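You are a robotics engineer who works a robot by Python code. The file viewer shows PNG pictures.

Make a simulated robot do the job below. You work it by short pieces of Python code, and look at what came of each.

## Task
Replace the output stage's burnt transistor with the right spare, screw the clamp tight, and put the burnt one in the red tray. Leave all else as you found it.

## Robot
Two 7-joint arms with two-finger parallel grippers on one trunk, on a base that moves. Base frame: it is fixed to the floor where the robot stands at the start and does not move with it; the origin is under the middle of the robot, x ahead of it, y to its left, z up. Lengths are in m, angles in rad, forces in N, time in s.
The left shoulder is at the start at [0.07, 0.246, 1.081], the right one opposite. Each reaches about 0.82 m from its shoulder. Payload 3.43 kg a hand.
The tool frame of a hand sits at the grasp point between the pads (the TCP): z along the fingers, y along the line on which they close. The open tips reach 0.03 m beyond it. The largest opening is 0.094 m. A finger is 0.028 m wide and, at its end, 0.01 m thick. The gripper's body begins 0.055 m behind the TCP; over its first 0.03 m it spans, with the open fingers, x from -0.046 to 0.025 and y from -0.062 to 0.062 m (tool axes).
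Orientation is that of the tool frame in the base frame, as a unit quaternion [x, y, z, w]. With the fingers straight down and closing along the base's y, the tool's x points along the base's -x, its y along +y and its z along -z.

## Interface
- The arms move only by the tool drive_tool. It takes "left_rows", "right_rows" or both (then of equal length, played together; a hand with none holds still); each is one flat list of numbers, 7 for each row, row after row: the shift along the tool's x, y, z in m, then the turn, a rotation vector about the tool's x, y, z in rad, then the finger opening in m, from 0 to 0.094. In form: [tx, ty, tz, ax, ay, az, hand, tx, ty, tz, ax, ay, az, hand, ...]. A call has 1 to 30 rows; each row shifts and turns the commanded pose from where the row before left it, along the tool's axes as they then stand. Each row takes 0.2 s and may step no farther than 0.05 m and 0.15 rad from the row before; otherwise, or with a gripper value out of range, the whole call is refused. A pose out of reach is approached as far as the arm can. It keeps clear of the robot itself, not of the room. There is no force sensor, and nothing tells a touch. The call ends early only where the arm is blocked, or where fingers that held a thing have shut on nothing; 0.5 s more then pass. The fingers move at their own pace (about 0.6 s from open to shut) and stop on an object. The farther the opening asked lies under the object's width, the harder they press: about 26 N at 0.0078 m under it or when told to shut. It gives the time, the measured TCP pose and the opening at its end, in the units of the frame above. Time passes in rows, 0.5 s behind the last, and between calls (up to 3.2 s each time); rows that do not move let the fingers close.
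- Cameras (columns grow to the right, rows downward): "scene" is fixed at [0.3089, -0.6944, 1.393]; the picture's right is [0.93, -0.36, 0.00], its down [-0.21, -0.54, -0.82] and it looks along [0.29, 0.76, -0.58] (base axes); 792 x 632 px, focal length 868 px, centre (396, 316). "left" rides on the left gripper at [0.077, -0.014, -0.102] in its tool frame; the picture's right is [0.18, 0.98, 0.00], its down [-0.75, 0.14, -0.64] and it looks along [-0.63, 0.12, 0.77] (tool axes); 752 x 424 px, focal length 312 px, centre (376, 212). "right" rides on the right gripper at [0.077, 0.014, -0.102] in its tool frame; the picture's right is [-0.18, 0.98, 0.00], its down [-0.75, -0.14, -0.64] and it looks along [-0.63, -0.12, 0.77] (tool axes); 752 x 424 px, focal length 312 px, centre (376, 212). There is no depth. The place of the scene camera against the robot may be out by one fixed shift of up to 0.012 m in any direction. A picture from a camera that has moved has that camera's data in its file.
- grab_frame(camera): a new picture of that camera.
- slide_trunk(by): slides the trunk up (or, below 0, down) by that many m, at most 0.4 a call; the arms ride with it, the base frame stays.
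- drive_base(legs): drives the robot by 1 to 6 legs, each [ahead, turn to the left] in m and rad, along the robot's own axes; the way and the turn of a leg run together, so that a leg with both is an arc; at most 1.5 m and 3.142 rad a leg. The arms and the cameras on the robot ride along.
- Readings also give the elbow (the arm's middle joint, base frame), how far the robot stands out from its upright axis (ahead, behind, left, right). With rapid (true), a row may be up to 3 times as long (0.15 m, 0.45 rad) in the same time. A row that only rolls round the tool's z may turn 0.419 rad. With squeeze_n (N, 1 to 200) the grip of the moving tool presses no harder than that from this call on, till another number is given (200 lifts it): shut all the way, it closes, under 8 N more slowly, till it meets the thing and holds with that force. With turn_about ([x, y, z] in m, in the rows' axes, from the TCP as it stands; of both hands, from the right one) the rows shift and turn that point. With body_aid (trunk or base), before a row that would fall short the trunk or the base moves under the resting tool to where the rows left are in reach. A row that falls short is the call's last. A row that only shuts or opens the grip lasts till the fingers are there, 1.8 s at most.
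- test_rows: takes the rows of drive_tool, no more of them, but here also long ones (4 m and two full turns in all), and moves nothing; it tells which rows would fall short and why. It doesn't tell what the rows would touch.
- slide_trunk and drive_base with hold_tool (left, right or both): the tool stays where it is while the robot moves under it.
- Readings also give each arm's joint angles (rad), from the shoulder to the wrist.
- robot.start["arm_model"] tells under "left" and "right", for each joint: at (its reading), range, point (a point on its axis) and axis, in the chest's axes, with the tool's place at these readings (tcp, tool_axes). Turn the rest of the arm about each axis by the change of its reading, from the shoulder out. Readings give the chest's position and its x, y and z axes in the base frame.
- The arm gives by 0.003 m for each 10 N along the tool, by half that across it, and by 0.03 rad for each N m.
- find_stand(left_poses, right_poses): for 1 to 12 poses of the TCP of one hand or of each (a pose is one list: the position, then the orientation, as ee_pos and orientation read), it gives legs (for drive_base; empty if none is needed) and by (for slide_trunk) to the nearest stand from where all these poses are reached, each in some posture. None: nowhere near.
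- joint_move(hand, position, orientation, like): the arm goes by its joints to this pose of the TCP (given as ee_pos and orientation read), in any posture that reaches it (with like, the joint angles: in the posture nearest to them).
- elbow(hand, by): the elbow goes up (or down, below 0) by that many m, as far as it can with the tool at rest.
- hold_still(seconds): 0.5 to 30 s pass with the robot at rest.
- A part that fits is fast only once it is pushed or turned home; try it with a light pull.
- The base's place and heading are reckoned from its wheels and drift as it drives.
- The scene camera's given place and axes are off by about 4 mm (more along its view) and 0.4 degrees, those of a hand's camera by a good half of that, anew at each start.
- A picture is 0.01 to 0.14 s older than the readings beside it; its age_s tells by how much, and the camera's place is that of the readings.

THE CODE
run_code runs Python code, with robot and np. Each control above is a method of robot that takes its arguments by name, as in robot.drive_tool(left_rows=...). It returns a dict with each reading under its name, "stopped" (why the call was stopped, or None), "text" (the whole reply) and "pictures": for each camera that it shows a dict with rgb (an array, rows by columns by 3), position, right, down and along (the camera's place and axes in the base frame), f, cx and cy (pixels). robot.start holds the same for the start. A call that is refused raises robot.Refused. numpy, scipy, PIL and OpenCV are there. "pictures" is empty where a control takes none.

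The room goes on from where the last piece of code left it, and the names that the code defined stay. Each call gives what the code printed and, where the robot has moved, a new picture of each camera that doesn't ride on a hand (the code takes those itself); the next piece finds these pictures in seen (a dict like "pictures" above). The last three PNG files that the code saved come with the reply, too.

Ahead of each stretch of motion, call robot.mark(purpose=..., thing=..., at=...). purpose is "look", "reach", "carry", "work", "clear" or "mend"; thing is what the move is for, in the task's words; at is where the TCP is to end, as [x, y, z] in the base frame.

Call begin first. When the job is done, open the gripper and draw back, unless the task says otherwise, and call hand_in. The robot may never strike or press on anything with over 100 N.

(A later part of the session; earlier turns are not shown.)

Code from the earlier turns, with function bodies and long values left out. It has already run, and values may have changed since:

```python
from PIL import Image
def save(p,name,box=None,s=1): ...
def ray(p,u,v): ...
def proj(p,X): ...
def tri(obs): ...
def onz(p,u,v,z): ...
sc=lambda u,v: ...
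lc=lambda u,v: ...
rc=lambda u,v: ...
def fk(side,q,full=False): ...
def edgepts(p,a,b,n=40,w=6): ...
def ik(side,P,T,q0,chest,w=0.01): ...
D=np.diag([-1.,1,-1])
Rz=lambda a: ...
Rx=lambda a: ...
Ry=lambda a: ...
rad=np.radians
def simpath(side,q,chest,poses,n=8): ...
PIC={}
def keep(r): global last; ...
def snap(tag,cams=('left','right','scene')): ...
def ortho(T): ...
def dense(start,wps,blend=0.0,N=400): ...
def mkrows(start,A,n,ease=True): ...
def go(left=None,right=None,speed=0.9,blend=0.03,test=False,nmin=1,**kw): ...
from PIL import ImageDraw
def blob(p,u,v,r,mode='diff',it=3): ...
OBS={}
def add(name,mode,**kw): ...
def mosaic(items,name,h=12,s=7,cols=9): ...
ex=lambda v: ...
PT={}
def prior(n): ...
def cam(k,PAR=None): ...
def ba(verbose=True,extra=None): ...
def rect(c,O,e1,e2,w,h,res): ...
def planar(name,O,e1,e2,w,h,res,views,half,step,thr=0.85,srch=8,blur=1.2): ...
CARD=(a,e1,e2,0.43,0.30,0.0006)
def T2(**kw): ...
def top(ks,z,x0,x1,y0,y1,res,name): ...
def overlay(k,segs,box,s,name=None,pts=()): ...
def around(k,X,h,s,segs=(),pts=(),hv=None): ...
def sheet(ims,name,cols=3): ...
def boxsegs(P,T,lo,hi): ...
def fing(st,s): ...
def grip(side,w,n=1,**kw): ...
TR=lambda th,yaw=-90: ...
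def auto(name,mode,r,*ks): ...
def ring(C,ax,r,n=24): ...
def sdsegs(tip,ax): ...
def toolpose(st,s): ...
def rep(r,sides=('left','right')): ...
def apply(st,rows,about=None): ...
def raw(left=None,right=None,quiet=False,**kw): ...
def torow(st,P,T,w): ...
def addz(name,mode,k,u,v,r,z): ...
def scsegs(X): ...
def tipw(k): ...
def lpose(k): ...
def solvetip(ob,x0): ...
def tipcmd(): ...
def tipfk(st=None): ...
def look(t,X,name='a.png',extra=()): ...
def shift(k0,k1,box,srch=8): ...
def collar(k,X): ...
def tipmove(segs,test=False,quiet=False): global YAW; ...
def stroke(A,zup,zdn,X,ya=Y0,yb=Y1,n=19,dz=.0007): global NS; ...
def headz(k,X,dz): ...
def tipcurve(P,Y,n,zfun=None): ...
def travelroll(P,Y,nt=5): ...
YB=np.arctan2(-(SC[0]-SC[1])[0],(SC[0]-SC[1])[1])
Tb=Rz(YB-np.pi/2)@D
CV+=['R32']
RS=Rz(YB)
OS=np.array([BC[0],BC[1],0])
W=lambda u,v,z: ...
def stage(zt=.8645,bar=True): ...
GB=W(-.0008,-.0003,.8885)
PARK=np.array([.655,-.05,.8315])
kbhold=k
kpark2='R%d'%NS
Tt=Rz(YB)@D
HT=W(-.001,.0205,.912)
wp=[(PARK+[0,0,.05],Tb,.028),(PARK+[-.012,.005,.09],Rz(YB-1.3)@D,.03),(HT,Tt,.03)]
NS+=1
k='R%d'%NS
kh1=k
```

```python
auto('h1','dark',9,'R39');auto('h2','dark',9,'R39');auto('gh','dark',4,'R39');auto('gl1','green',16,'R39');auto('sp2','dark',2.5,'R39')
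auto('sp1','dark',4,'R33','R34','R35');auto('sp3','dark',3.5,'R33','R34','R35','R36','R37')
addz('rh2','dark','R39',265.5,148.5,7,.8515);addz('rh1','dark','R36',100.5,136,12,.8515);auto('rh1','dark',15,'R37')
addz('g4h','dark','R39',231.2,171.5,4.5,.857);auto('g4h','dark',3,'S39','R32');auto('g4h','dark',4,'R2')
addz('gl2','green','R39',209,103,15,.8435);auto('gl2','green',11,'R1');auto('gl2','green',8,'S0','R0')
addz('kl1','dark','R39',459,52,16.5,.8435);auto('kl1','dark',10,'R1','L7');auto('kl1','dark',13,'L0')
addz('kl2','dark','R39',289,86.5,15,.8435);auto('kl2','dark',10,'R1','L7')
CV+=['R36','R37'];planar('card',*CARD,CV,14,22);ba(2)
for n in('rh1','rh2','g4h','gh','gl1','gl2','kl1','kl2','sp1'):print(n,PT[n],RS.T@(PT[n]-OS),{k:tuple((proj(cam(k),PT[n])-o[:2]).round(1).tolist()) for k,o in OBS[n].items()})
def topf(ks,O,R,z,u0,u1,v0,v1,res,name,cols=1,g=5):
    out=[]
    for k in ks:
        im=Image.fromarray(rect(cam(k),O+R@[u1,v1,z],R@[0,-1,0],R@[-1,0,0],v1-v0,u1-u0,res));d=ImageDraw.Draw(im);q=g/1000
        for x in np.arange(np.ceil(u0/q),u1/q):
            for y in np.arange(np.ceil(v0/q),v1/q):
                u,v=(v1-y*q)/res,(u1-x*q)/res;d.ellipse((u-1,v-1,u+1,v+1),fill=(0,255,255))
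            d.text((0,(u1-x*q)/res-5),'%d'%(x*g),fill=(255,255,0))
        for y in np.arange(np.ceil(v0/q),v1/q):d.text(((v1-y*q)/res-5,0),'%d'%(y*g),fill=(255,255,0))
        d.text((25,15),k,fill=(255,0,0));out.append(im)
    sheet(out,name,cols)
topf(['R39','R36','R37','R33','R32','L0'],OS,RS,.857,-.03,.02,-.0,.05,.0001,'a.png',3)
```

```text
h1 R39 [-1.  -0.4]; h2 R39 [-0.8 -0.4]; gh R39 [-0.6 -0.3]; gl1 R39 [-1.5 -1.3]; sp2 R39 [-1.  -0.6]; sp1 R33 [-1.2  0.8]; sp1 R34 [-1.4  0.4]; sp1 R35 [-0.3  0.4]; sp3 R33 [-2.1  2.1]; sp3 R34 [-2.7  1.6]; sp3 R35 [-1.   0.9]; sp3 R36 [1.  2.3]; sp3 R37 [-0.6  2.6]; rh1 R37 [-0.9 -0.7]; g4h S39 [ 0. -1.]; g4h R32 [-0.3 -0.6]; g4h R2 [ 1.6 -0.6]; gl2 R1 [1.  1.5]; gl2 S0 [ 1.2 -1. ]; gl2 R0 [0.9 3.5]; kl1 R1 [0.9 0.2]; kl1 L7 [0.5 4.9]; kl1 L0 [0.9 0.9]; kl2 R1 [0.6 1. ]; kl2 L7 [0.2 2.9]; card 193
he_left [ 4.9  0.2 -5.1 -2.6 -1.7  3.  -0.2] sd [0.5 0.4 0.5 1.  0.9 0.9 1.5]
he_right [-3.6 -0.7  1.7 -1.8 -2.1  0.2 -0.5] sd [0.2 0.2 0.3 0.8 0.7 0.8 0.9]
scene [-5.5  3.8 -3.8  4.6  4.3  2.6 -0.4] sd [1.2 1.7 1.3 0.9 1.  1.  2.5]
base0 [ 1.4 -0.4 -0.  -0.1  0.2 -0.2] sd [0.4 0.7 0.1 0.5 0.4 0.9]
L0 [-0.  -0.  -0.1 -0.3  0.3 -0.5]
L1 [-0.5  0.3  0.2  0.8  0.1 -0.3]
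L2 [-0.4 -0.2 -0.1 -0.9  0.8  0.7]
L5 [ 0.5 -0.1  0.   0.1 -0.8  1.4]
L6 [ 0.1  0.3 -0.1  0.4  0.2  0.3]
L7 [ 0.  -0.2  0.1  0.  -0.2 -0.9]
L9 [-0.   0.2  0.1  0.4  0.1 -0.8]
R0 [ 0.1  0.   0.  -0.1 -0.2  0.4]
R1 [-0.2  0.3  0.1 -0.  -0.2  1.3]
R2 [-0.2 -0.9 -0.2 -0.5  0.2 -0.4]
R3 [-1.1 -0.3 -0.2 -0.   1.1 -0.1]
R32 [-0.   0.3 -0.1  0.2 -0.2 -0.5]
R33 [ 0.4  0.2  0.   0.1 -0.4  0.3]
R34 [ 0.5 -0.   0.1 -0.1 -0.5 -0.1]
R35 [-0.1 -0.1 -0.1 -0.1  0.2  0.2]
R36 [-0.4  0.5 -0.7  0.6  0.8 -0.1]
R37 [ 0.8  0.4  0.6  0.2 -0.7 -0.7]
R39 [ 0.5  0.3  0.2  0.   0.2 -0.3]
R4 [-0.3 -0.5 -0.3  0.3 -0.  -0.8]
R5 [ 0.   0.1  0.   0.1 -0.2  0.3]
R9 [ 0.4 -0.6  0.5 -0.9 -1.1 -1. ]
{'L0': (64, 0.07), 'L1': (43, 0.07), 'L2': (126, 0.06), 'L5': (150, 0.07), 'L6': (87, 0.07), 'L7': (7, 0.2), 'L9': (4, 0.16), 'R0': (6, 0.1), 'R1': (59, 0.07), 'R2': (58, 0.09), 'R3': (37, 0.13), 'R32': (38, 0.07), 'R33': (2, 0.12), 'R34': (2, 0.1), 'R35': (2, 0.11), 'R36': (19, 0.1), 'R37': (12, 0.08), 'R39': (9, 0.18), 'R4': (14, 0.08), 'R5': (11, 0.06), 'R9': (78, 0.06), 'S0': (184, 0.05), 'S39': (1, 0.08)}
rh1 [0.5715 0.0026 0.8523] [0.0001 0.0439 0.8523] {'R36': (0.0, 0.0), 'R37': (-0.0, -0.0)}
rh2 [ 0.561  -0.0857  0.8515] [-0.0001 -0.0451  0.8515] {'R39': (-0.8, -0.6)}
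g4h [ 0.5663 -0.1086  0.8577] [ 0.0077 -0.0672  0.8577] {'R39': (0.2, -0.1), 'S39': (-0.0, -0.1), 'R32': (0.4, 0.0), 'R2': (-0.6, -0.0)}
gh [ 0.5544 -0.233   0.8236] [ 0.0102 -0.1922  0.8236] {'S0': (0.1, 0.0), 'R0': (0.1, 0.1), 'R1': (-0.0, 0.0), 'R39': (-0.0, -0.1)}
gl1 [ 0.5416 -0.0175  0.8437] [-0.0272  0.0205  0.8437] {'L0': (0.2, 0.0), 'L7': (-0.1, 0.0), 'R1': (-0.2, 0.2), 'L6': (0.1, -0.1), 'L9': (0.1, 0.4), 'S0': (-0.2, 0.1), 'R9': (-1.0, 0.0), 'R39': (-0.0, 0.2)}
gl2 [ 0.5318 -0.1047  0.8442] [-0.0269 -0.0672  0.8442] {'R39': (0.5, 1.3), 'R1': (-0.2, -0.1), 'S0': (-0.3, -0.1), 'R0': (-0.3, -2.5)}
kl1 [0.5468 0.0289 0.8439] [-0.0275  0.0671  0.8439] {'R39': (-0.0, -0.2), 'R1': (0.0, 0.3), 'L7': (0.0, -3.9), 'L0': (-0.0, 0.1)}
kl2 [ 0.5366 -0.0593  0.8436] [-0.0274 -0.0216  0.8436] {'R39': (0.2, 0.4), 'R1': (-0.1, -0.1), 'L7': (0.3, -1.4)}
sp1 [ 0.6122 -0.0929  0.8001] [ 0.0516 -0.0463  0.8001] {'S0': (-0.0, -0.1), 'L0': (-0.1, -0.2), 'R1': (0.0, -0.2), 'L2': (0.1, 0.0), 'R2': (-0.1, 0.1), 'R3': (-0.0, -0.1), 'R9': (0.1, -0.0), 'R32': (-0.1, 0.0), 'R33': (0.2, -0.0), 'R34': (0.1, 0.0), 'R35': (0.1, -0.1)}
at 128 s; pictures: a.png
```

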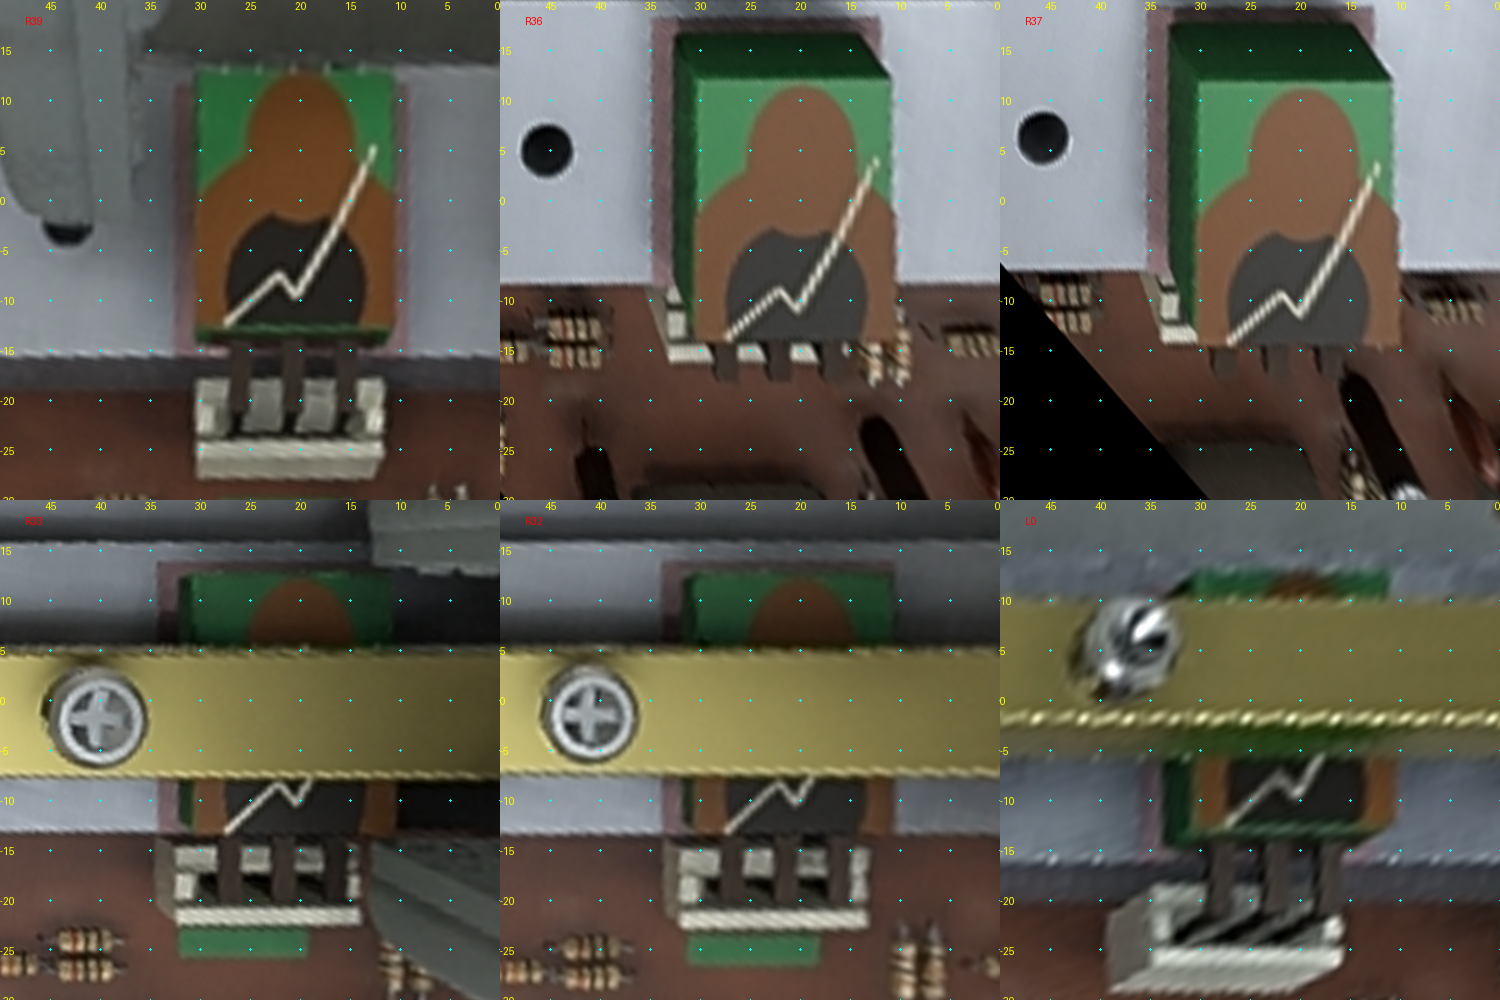

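```python
for n,k in(('gl2','R0'),('kl1','L7'),('kl2','L7'),('gl2','R39'),('gl1','R9')):del OBS[n][k]
GT=W(-.0022,.0207,.8834)
go(right=[(GT,Tt,.03)],speed=.3)
NS+=1;snap(NS,('right',));kt0='R%d'%NS
grip('right',0.0)
NS+=1;snap(NS,('right',));kt1='R%d'%NS;print(kt0,kt1)
sheet([overlay(k,[],np.array([300,70,460,230]),5) for k in(kt0,kt1)],'a.png')
```

```text
t 128.7 stopped None chest [0.1429, -0.0007, 1.081] [-0.1  0.2 -0.5]
  right cmd [ 0.5665 -0.0202  0.8834] ee-cmd [ 0.7 -0.2 -0.1] fk-cmd [ 1.5 -0.3  0. ] rot [ 3.5  3.3 -4.4] w 0.0314 q [1.813, 0.419, 1.309, 1.862, 1.262, 1.616, -2.11]
t 129.2 stopped None chest [0.1427, -0.0007, 1.081] [-0.1  0.1 -0.5]
  right cmd [ 0.5665 -0.0202  0.8834] ee-cmd [ 2.  -0.1 -0.4] fk-cmd [ 0.6 -0.3  0.4] rot [ 1.3 -4.2 -5. ] w 0.019 q [1.817, 0.419, 1.307, 1.869, 1.257, 1.614, -2.101]
R40 R41
at 129 s; pictures: scene, a.png
```

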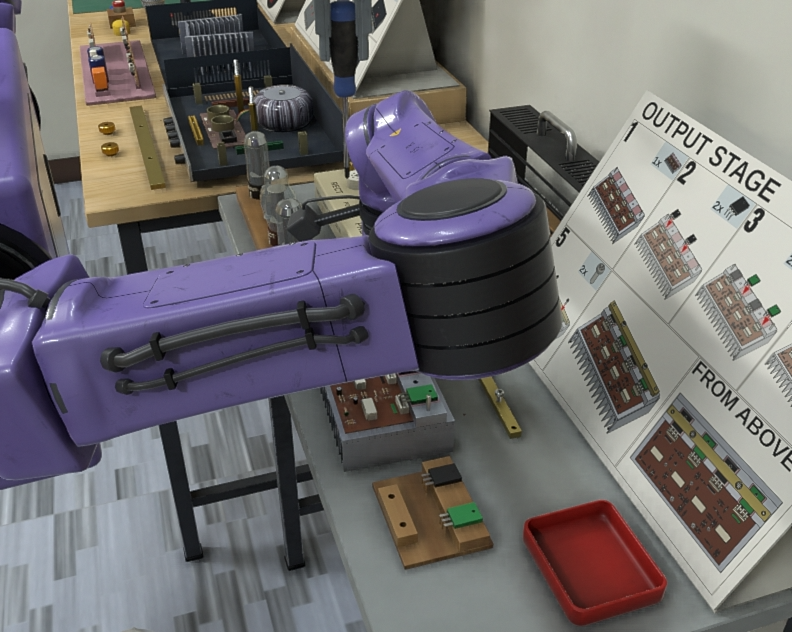

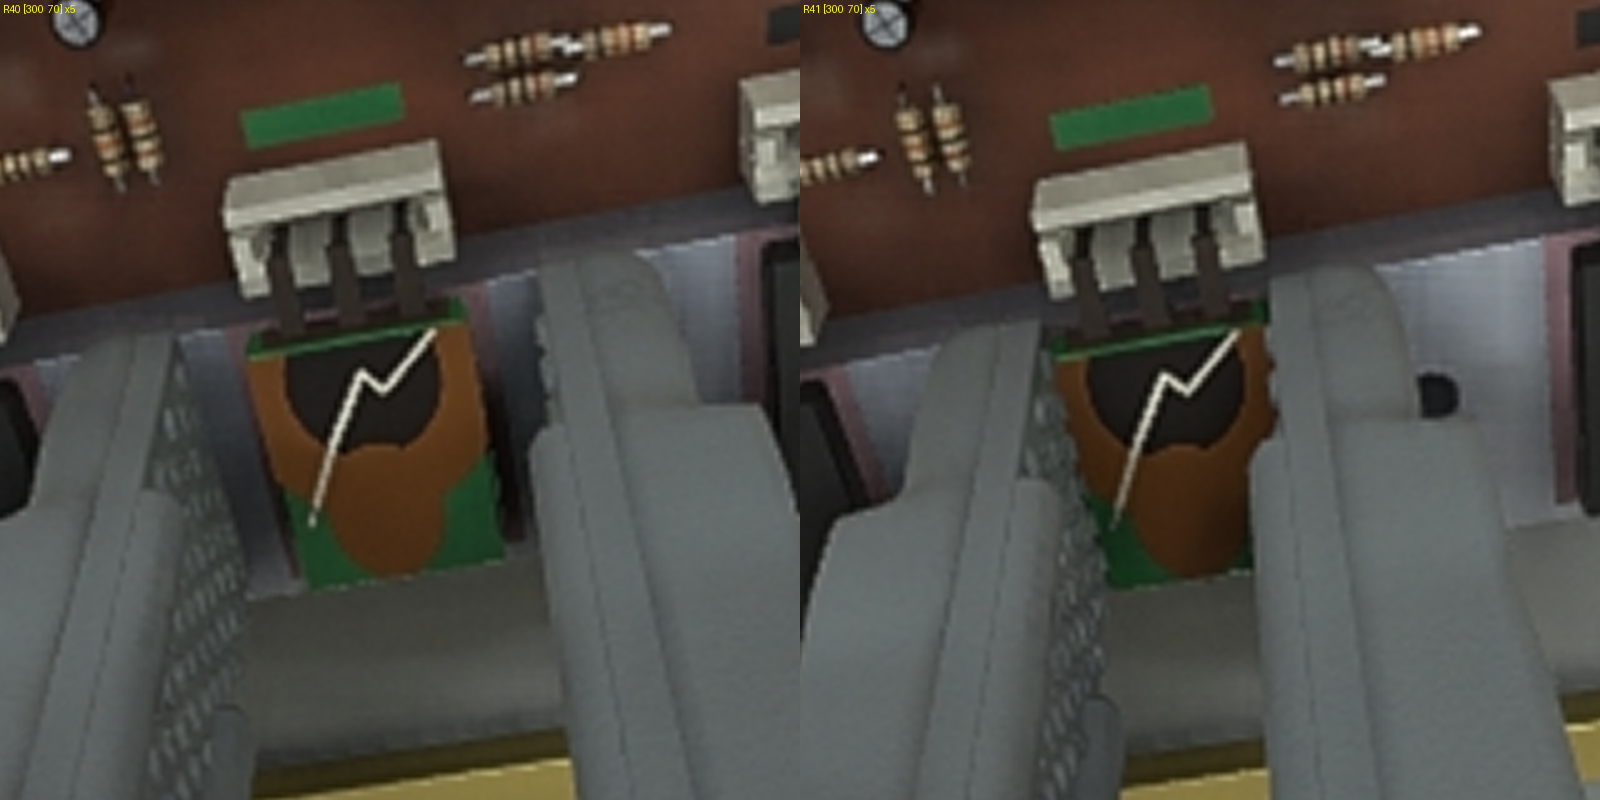

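```python
robot.mark(purpose='work',thing='burnt transistor, pull out',at=(GT+[0,0,.016]).tolist())
go(right=[(GT+[0,0,.016],Tt,0)],nmin=5)
NS+=1;snap(NS,('right',));kt2='R%d'%NS;print(kt2)
sheet([overlay(k,[],np.array([300,60,460,220]),5) for k in(kt1,kt2)],'a.png')
print('tray',T2(S0=(527,524),R1=(598,236),R39=(208,441)),T2(S0=(663,581),R39=(185,583),R0=(572,517)),T2(S0=(609,502),R39=(335,555),R0=(688,510)),T2(S0=(577,612),R39=(32,482),R1=(438,268)))
topf(['R39','R1','R0','S0'],np.array([.5544,-.233,0]),Rz(rad(-4.3)),.8236,-.035,.015,-.025,.025,.0001,'b.png',2)
```

```text
t 131.0 stopped None chest [0.1429, -0.0006, 1.081] [-0.2  0.3 -0.5]
  right cmd [ 0.5665 -0.0202  0.8994] ee-cmd [ 0.9  0.3 -0.8] fk-cmd [ 0.8 -0.1  0.9] rot [-0.8 -4.6 -3.7] w 0.019 q [1.848, 0.421, 1.323, 1.868, 1.279, 1.644, -2.121]
R42
tray (array([ 0.5902, -0.2588,  0.8198]), [array([-2.7, -0.2]), array([-1. ,  3.5]), array([ 1. , -2.4])]) (array([ 0.6632, -0.3538,  0.8202]), [array([-0.2,  2.4]), array([-2. ,  0.3]), array([1.5, 0.7])]) (array([ 0.6697, -0.2641,  0.8202]), [array([-1.2,  0.5]), array([1.1, 1.2]), array([-0.5, -0.1])]) (array([ 0.5868, -0.352 ,  0.8203]), [array([ 1.3, -0.8]), array([-0.2, -0.6]), array([-0.2, -0.6])])
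at 131 s; pictures: scene, a.png, b.png
```

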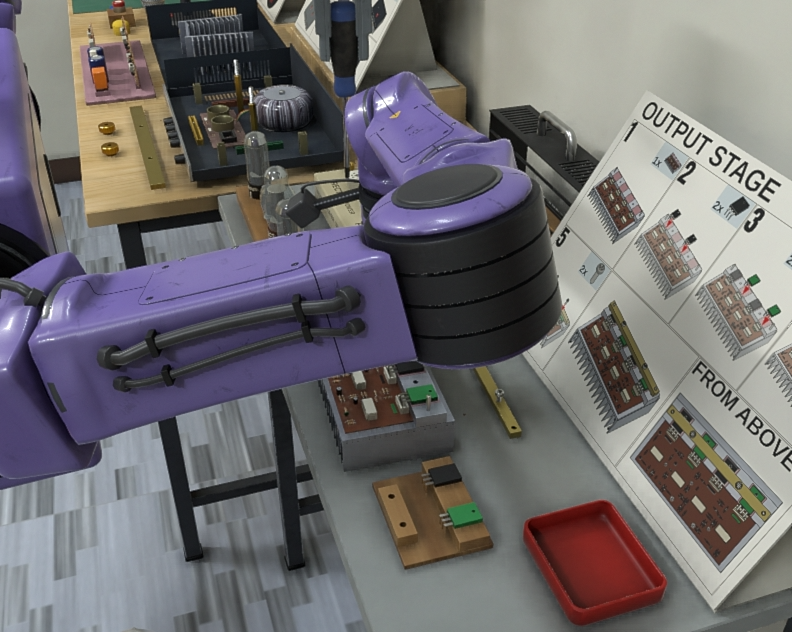

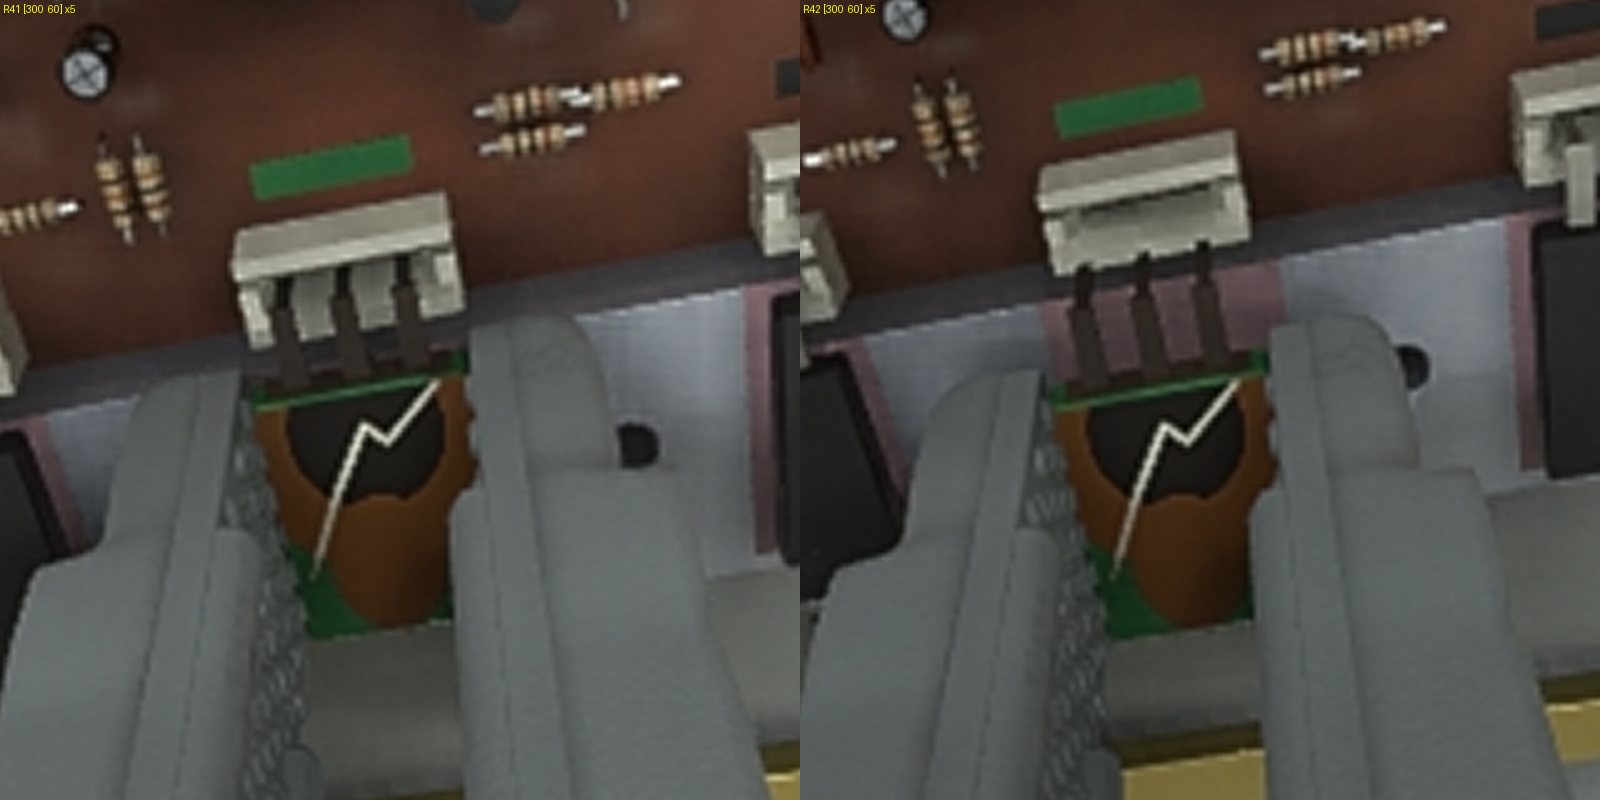

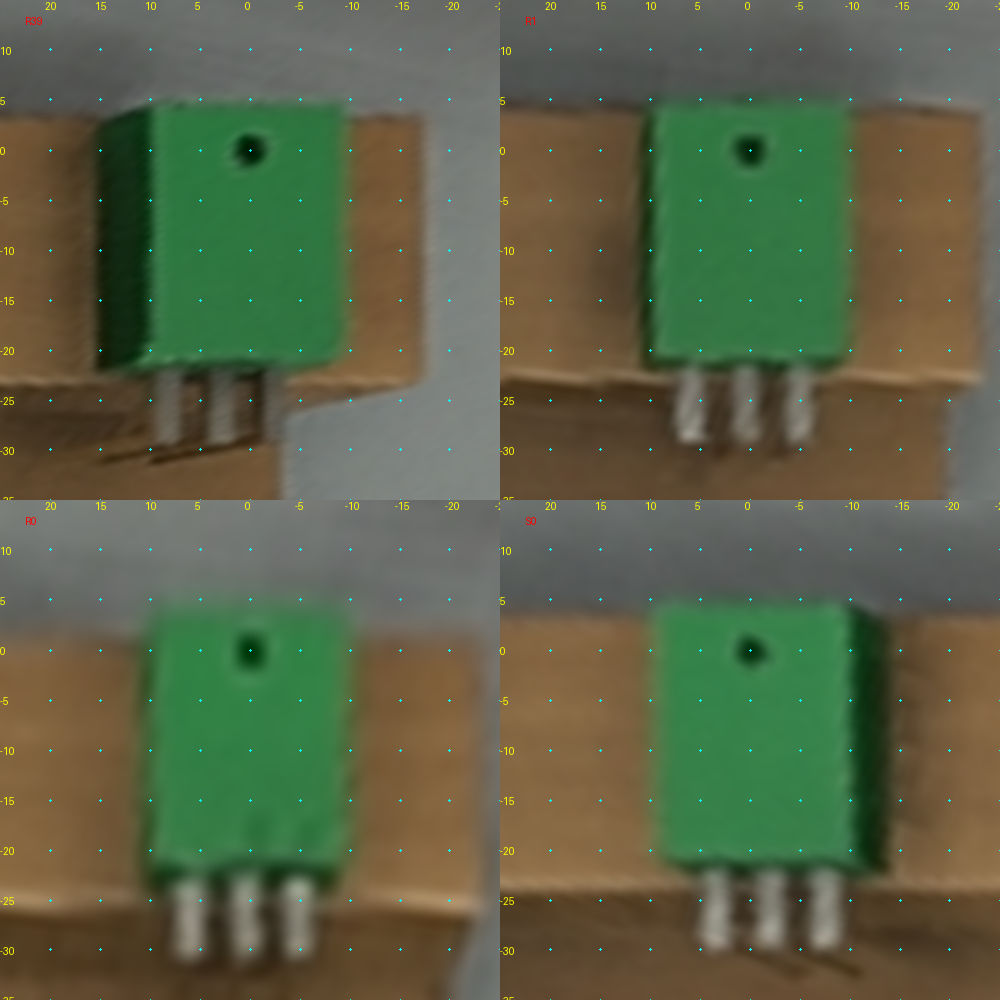

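```python
TRAY=np.array([.628,-.305,.839]);Ttr=Rz(rad(-5))@Ry(rad(10))@D
wp=[(GT+[0,-.005,.045],Tt,0),(TRAY+[-.01,.03,.075],Ttr,0),(TRAY+[0,0,.03],Ttr,0),(TRAY,Ttr,0)]
r=go(right=wp,test=True)
if r['text'].startswith('every'):
    robot.mark(purpose='carry',thing='burnt transistor',at=TRAY.tolist())
    go(right=wp,speed=.65,blend=.025)
    NS+=1;snap(NS,('right','scene'));save(PIC['R%d'%NS],'a.png',s=2)
```

```text
10 every row is in reach
t 134.2 stopped None chest [0.1429, -0.0008, 1.0813] [-0.   0.2 -0.5]
  right cmd [ 0.628 -0.305  0.839] ee-cmd [-1.8 -1.7 -0.9] fk-cmd [ 0.5 -1.4  0.5] rot [ 2.  -0.8 -3.9] w 0.019 q [1.876, 1.004, 1.033, 1.707, 1.307, 1.686, -2.95]
at 134 s; pictures: scene, a.png
```

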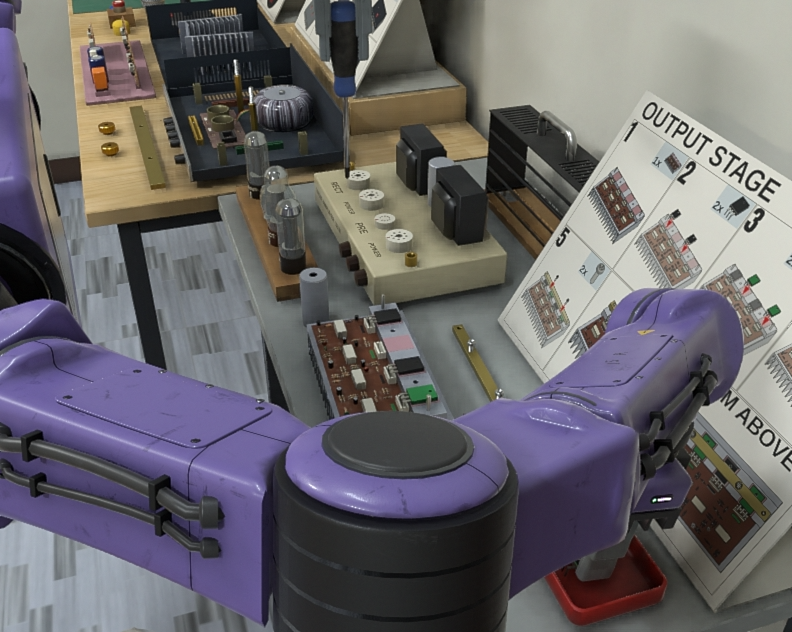

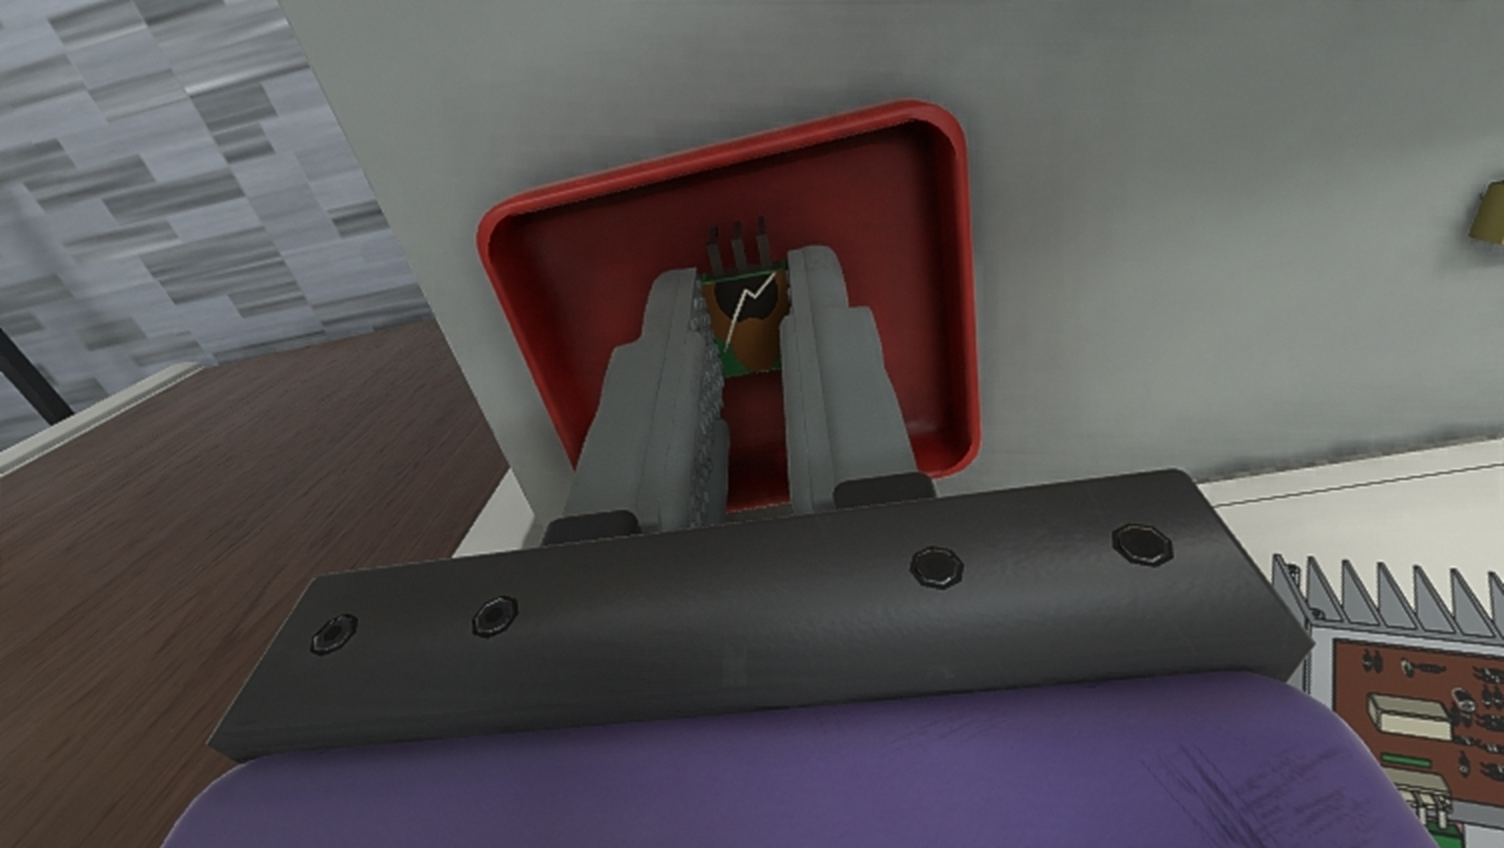

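```python
robot.mark(purpose='clear',thing='burnt transistor',at=(TRAY+[0,0,.04]).tolist())
grip('right',.031)
NS+=1;snap(NS,('right',));save(PIC['R%d'%NS],'b.png',box=(226,30,526,280),s=2)
YS=rad(-4.3);Ts=Rz(YS)@D
GS=np.array([.5464,-.2324,.8492])+Rz(YS)@[-.002,.0001,0]
robot.mark(purpose='reach',thing='green spare transistor',at=GS.tolist())
go(right=[(TRAY+[0,0,.04],Ttr,.031),(GS+[.012,-.01,.04],Ts,.031),(GS+[0,0,.02],Ts,.031)],speed=.6,blend=.015)
NS+=1;snap(NS,('right',));ks0='R%d'%NS;print(ks0)
save(PIC[ks0],'a.png',s=2)
topf([ks0],np.array([.5544,-.233,0]),Rz(YS),.8236,-.035,.015,-.025,.025,.0001,'c.png',2)
```

```text
t 135.0 stopped None chest [0.1429, -0.0008, 1.0813] [-0.   0.2 -0.5]
  right cmd [ 0.628 -0.305  0.839] ee-cmd [-1.6 -0.7  0. ] fk-cmd [-0.8 -0.3  0.3] rot [ 2.7  0.6 -2.1] w 0.0307 q [1.876, 1.005, 1.033, 1.712, 1.307, 1.686, -2.948]
t 137.0 stopped None chest [0.1416, -0.0004, 1.0817] [-0.   0.2 -0.5]
  right cmd [ 0.5444 -0.2322  0.8692] ee-cmd [ 0.4  0.4 -0.2] fk-cmd [0.4 0.6 0.6] rot [-2.8  1.9  4. ] w 0.0307 q [1.957, 1.134, 1.089, 2.213, 1.129, 1.646, -2.531]
R45
at 137 s; pictures: scene, b.png, a.png, c.png
```

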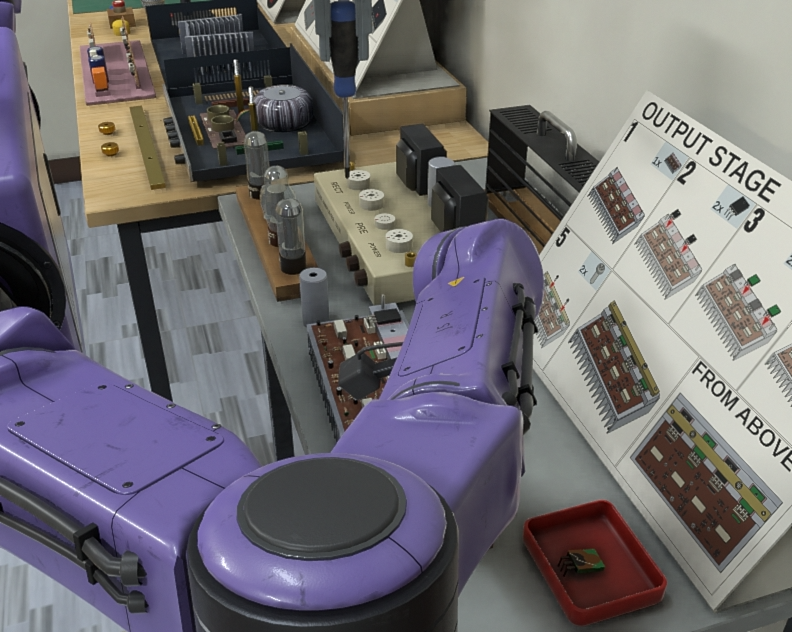

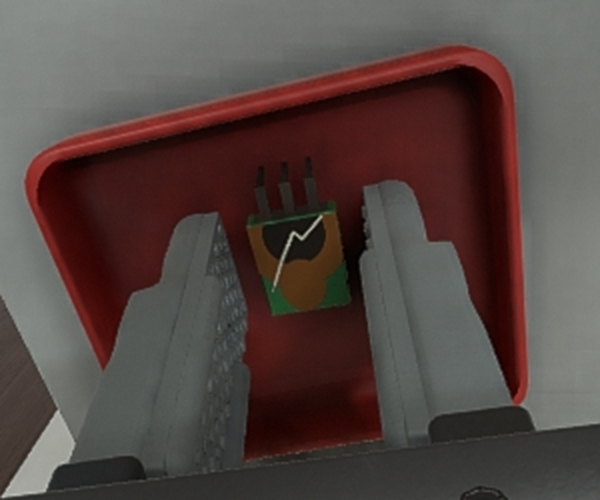

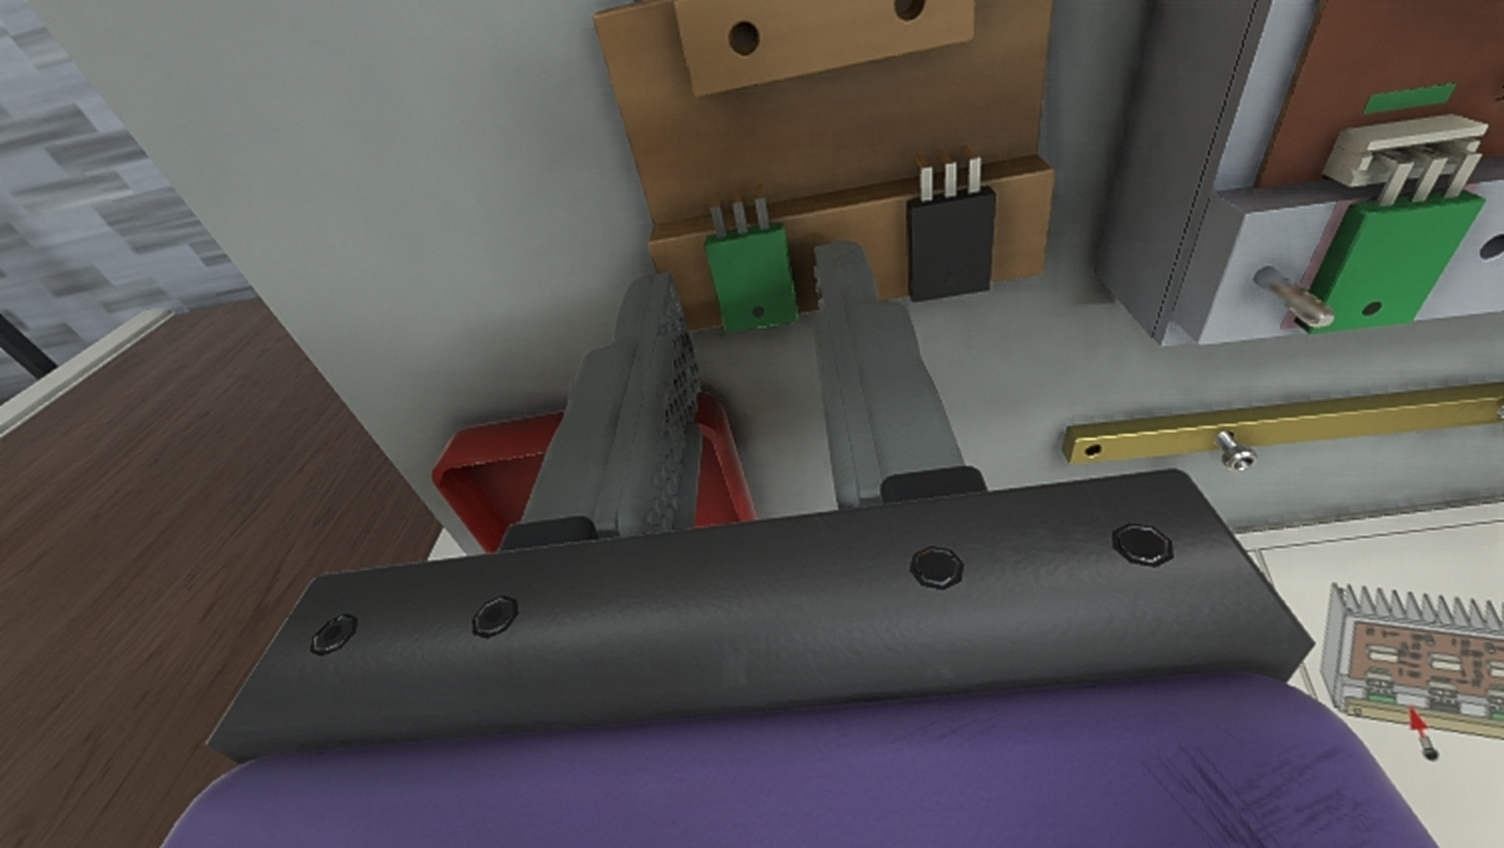

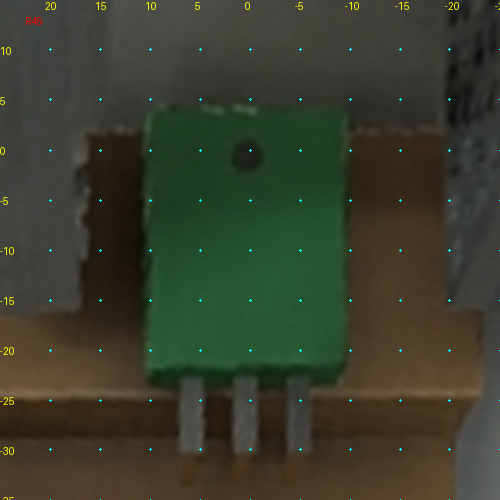

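```python
GS2=GS+[0,.0002,-.0003]
go(right=[(GS2,Ts,.031)],speed=.25)
NS+=1;snap(NS,('right',));ks1='R%d'%NS
grip('right',0.0)
NS+=1;snap(NS,('right',));ks2='R%d'%NS;print(ks1,ks2)
sheet([overlay(k,[],np.array([320,95,430,200]),7) for k in(kt0,ks1,kt2,ks2)],'a.png',2)
```

```text
t 137.9 stopped None chest [0.1416, -0.0004, 1.0817] [-0.   0.2 -0.5]
  right cmd [ 0.5444 -0.232   0.8489] ee-cmd [-0.2 -0.   0.1] fk-cmd [0.  0.5 0.5] rot [-0.9  3.2  1.3] w 0.0307 q [1.915, 1.126, 1.068, 2.206, 1.107, 1.592, -2.499]
t 138.4 stopped None chest [0.1416, -0.0004, 1.0817] [-0.   0.2 -0.5]
  right cmd [ 0.5444 -0.232   0.8489] ee-cmd [-0.1 -0.  -0.2] fk-cmd [-0.4  0.7 -0.1] rot [-2.4  5.   2.8] w 0.0188 q [1.915, 1.124, 1.066, 2.206, 1.107, 1.592, -2.499]
R46 R47
at 138 s; pictures: scene, a.png
```

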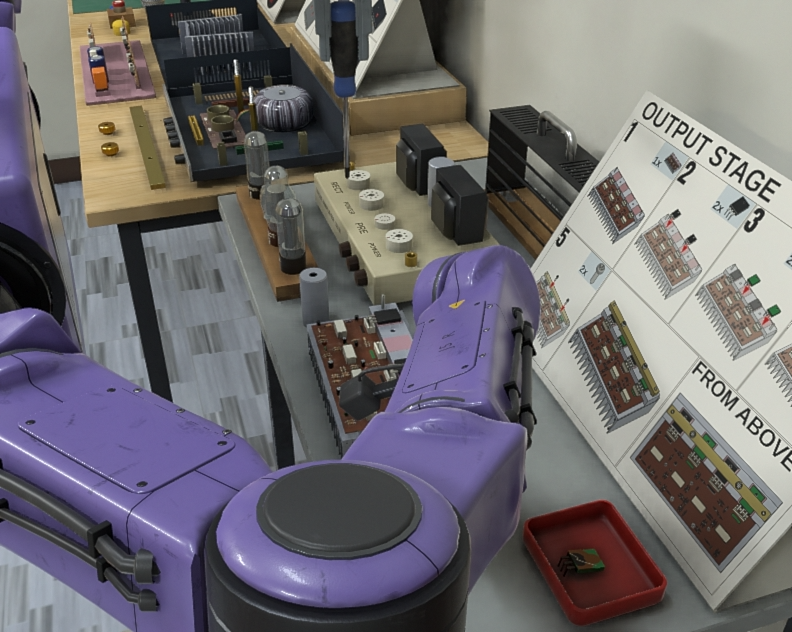

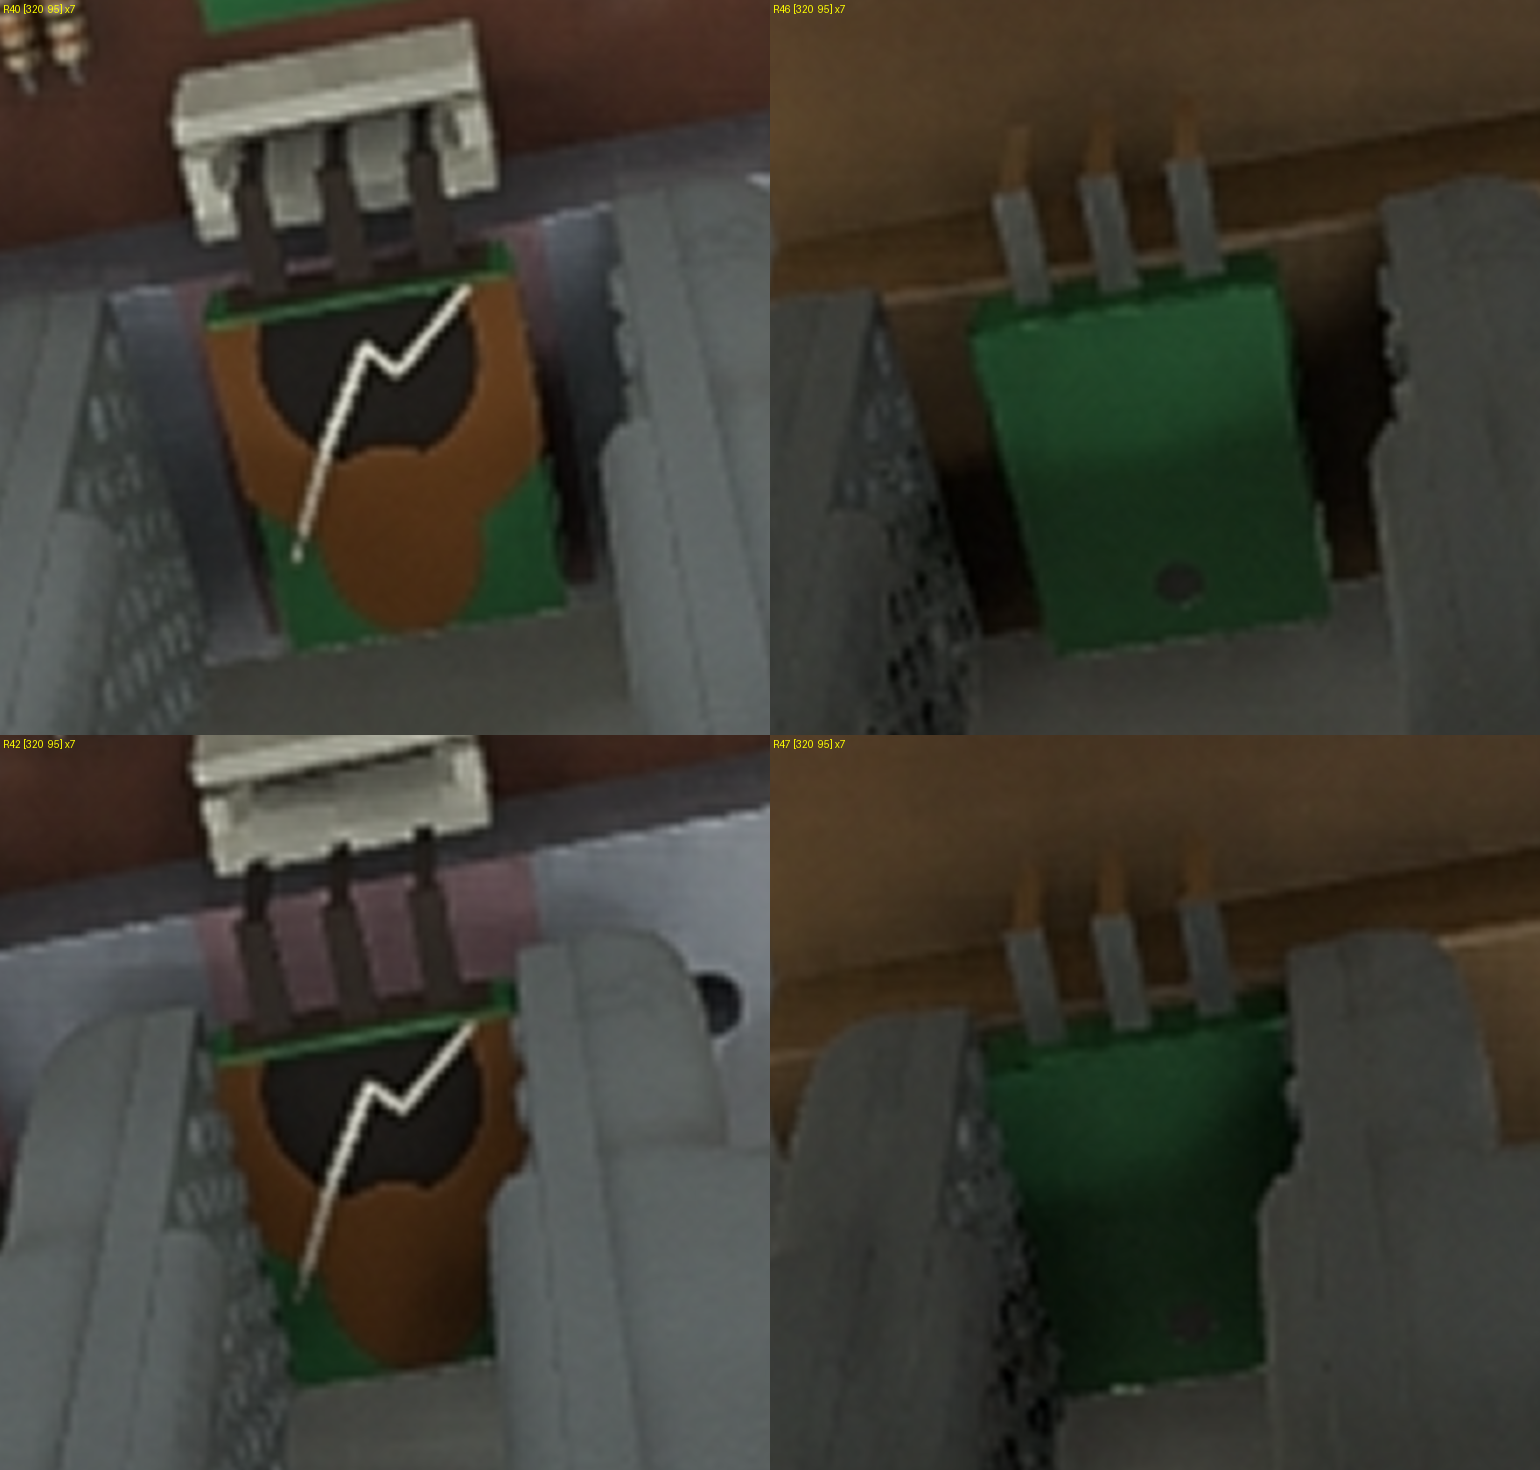

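```python
GI=GT+RS@[-.0004,.0001,0]
robot.mark(purpose='carry',thing='green spare transistor',at=GI.tolist())
go(right=[(GS2+[0,0,.03],Ts,0),(GS2+[.004,.04,.078],Ts,0),(GI+[-.002,-.02,.043],Tt,0),(GI+[0,0,.03],Tt,0),(GI+[0,0,.015],Tt,0)],speed=.55,blend=.012)
NS+=1;snap(NS,('right',));ki0='R%d'%NS;print(ki0)
sheet([overlay(k,[],np.array([320,70,430,200]),7) for k in(kt2,ki0)],'a.png',2)
print(shift(kt2,ki0,(344,72,394,104)),shift(kt2,ki0,(440,56,500,110)),shift(kt2,ki0,(260,90,310,130)))
```

```text
t 141.3 stopped None chest [0.1426, -0.0011, 1.0789] [ 0.2  0.3 -0.5]
  right cmd [ 0.5661 -0.02    0.8984] ee-cmd [ 1.9 -0.5 -0.1] fk-cmd [ 0.6 -0.7 -1.6] rot [-2.4  5.7 -1.9] w 0.0188 q [1.841, 0.419, 1.325, 1.861, 1.281, 1.651, -2.131]
R48
[0.5187 1.6288 0.979 ] [1.2332 2.0804 0.9874] [0.0884 1.3219 0.9776]
at 141 s; pictures: scene, a.png
```

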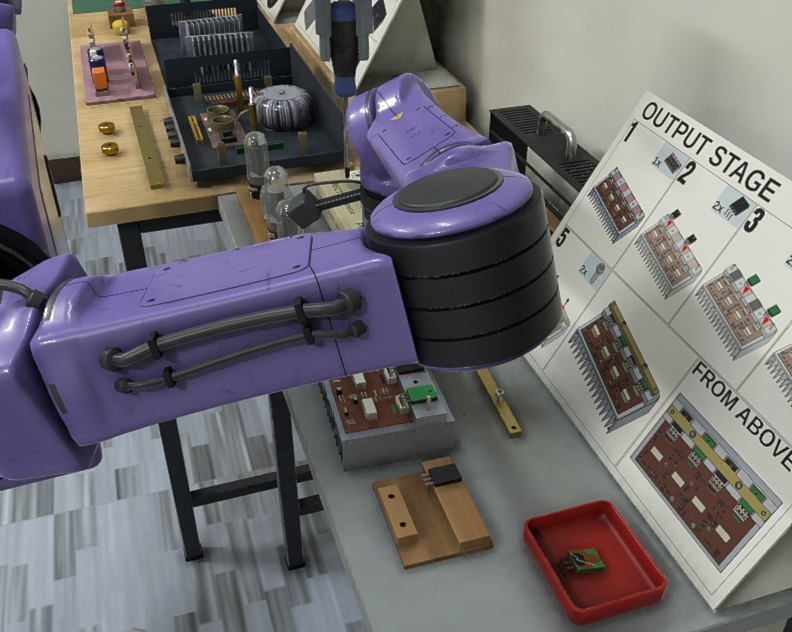

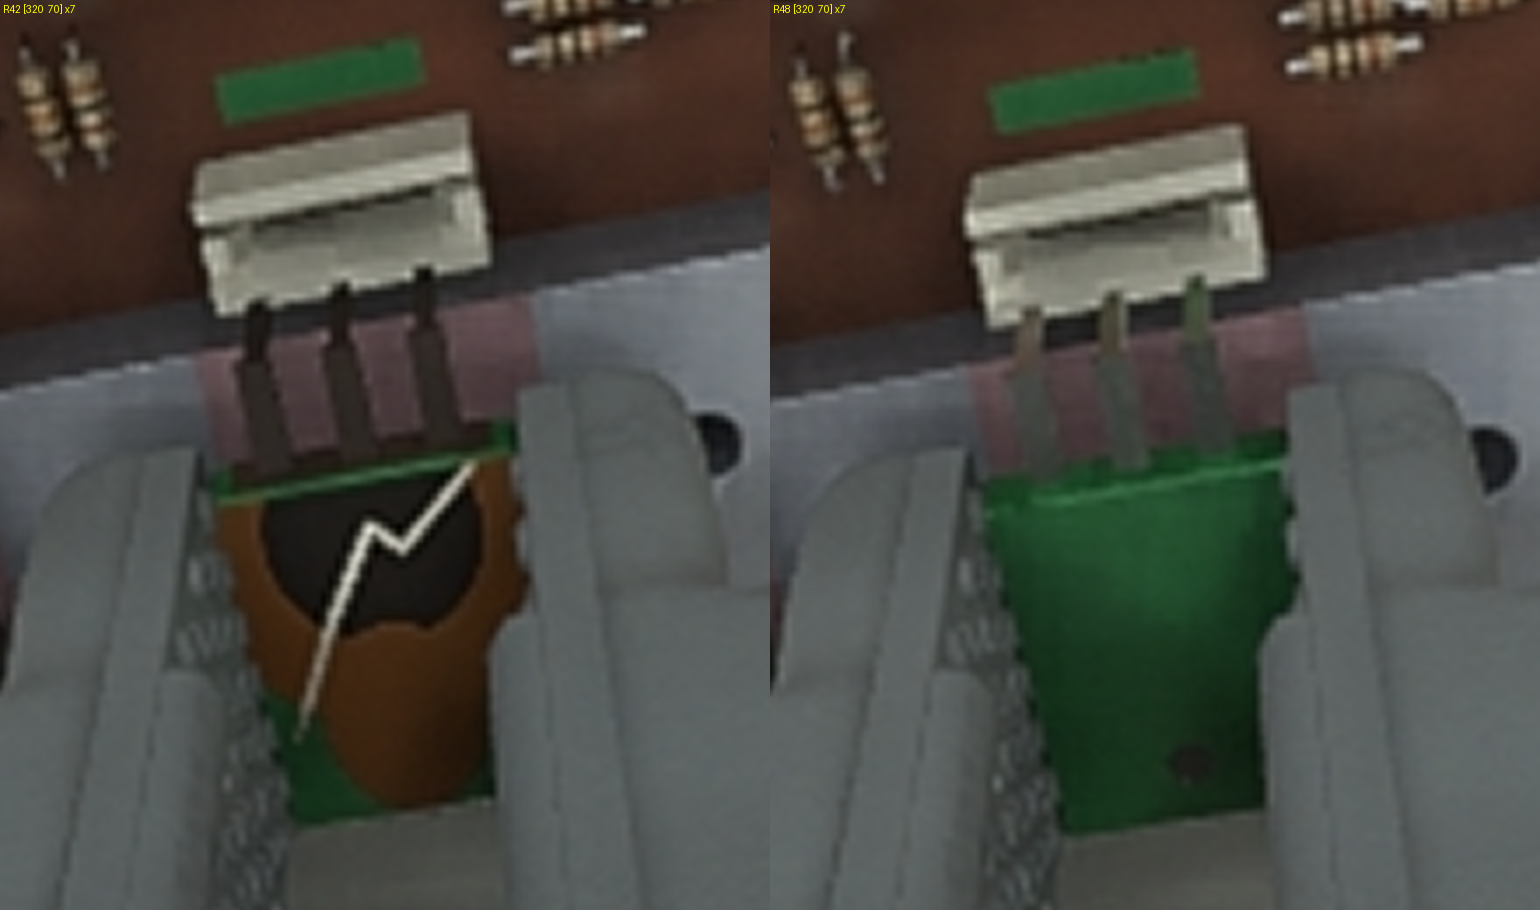

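```python
GI=GT+RS@[-.0006,.0003,0]
robot.mark(purpose='work',thing='green spare transistor, press home',at=GI.tolist())
go(right=[(GI+[0,0,-.0025],Tt,0)],nmin=6)
NS+=1;snap(NS,('right',));ki1='R%d'%NS;print(ki1)
sheet([overlay(k,[],np.array([320,70,430,200]),7) for k in(kt1,ki1)],'a.png',2)
print(shift(kt1,ki1,(344,84,394,106)),shift(kt1,ki1,(446,66,506,120)),shift(kt1,ki1,(255,100,305,140)),'in hand',shift(ki0,ki1,(358,126,388,146)),shift(ki0,ki1,(370,172,388,192)))
```

```text
t 142.9 stopped None chest [0.1425, -0.0009, 1.0789] [-0.1  0.1 -0.5]
  right cmd [ 0.5659 -0.0198  0.8809] ee-cmd [ 0.7 -0.7  0.8] fk-cmd [ 0.8 -0.6  0.3] rot [-2.8  4.4 -1.4] w 0.0188 q [1.815, 0.414, 1.307, 1.861, 1.262, 1.621, -2.112]
R49
[-0.949   1.9131  0.9948] [-0.7477  2.4115  0.9831] [-0.982   1.3163  0.9836] in hand [-0.3957  0.5565  0.7289] [-0.1244 -0.0398  0.9955]
at 143 s; pictures: scene, a.png
```

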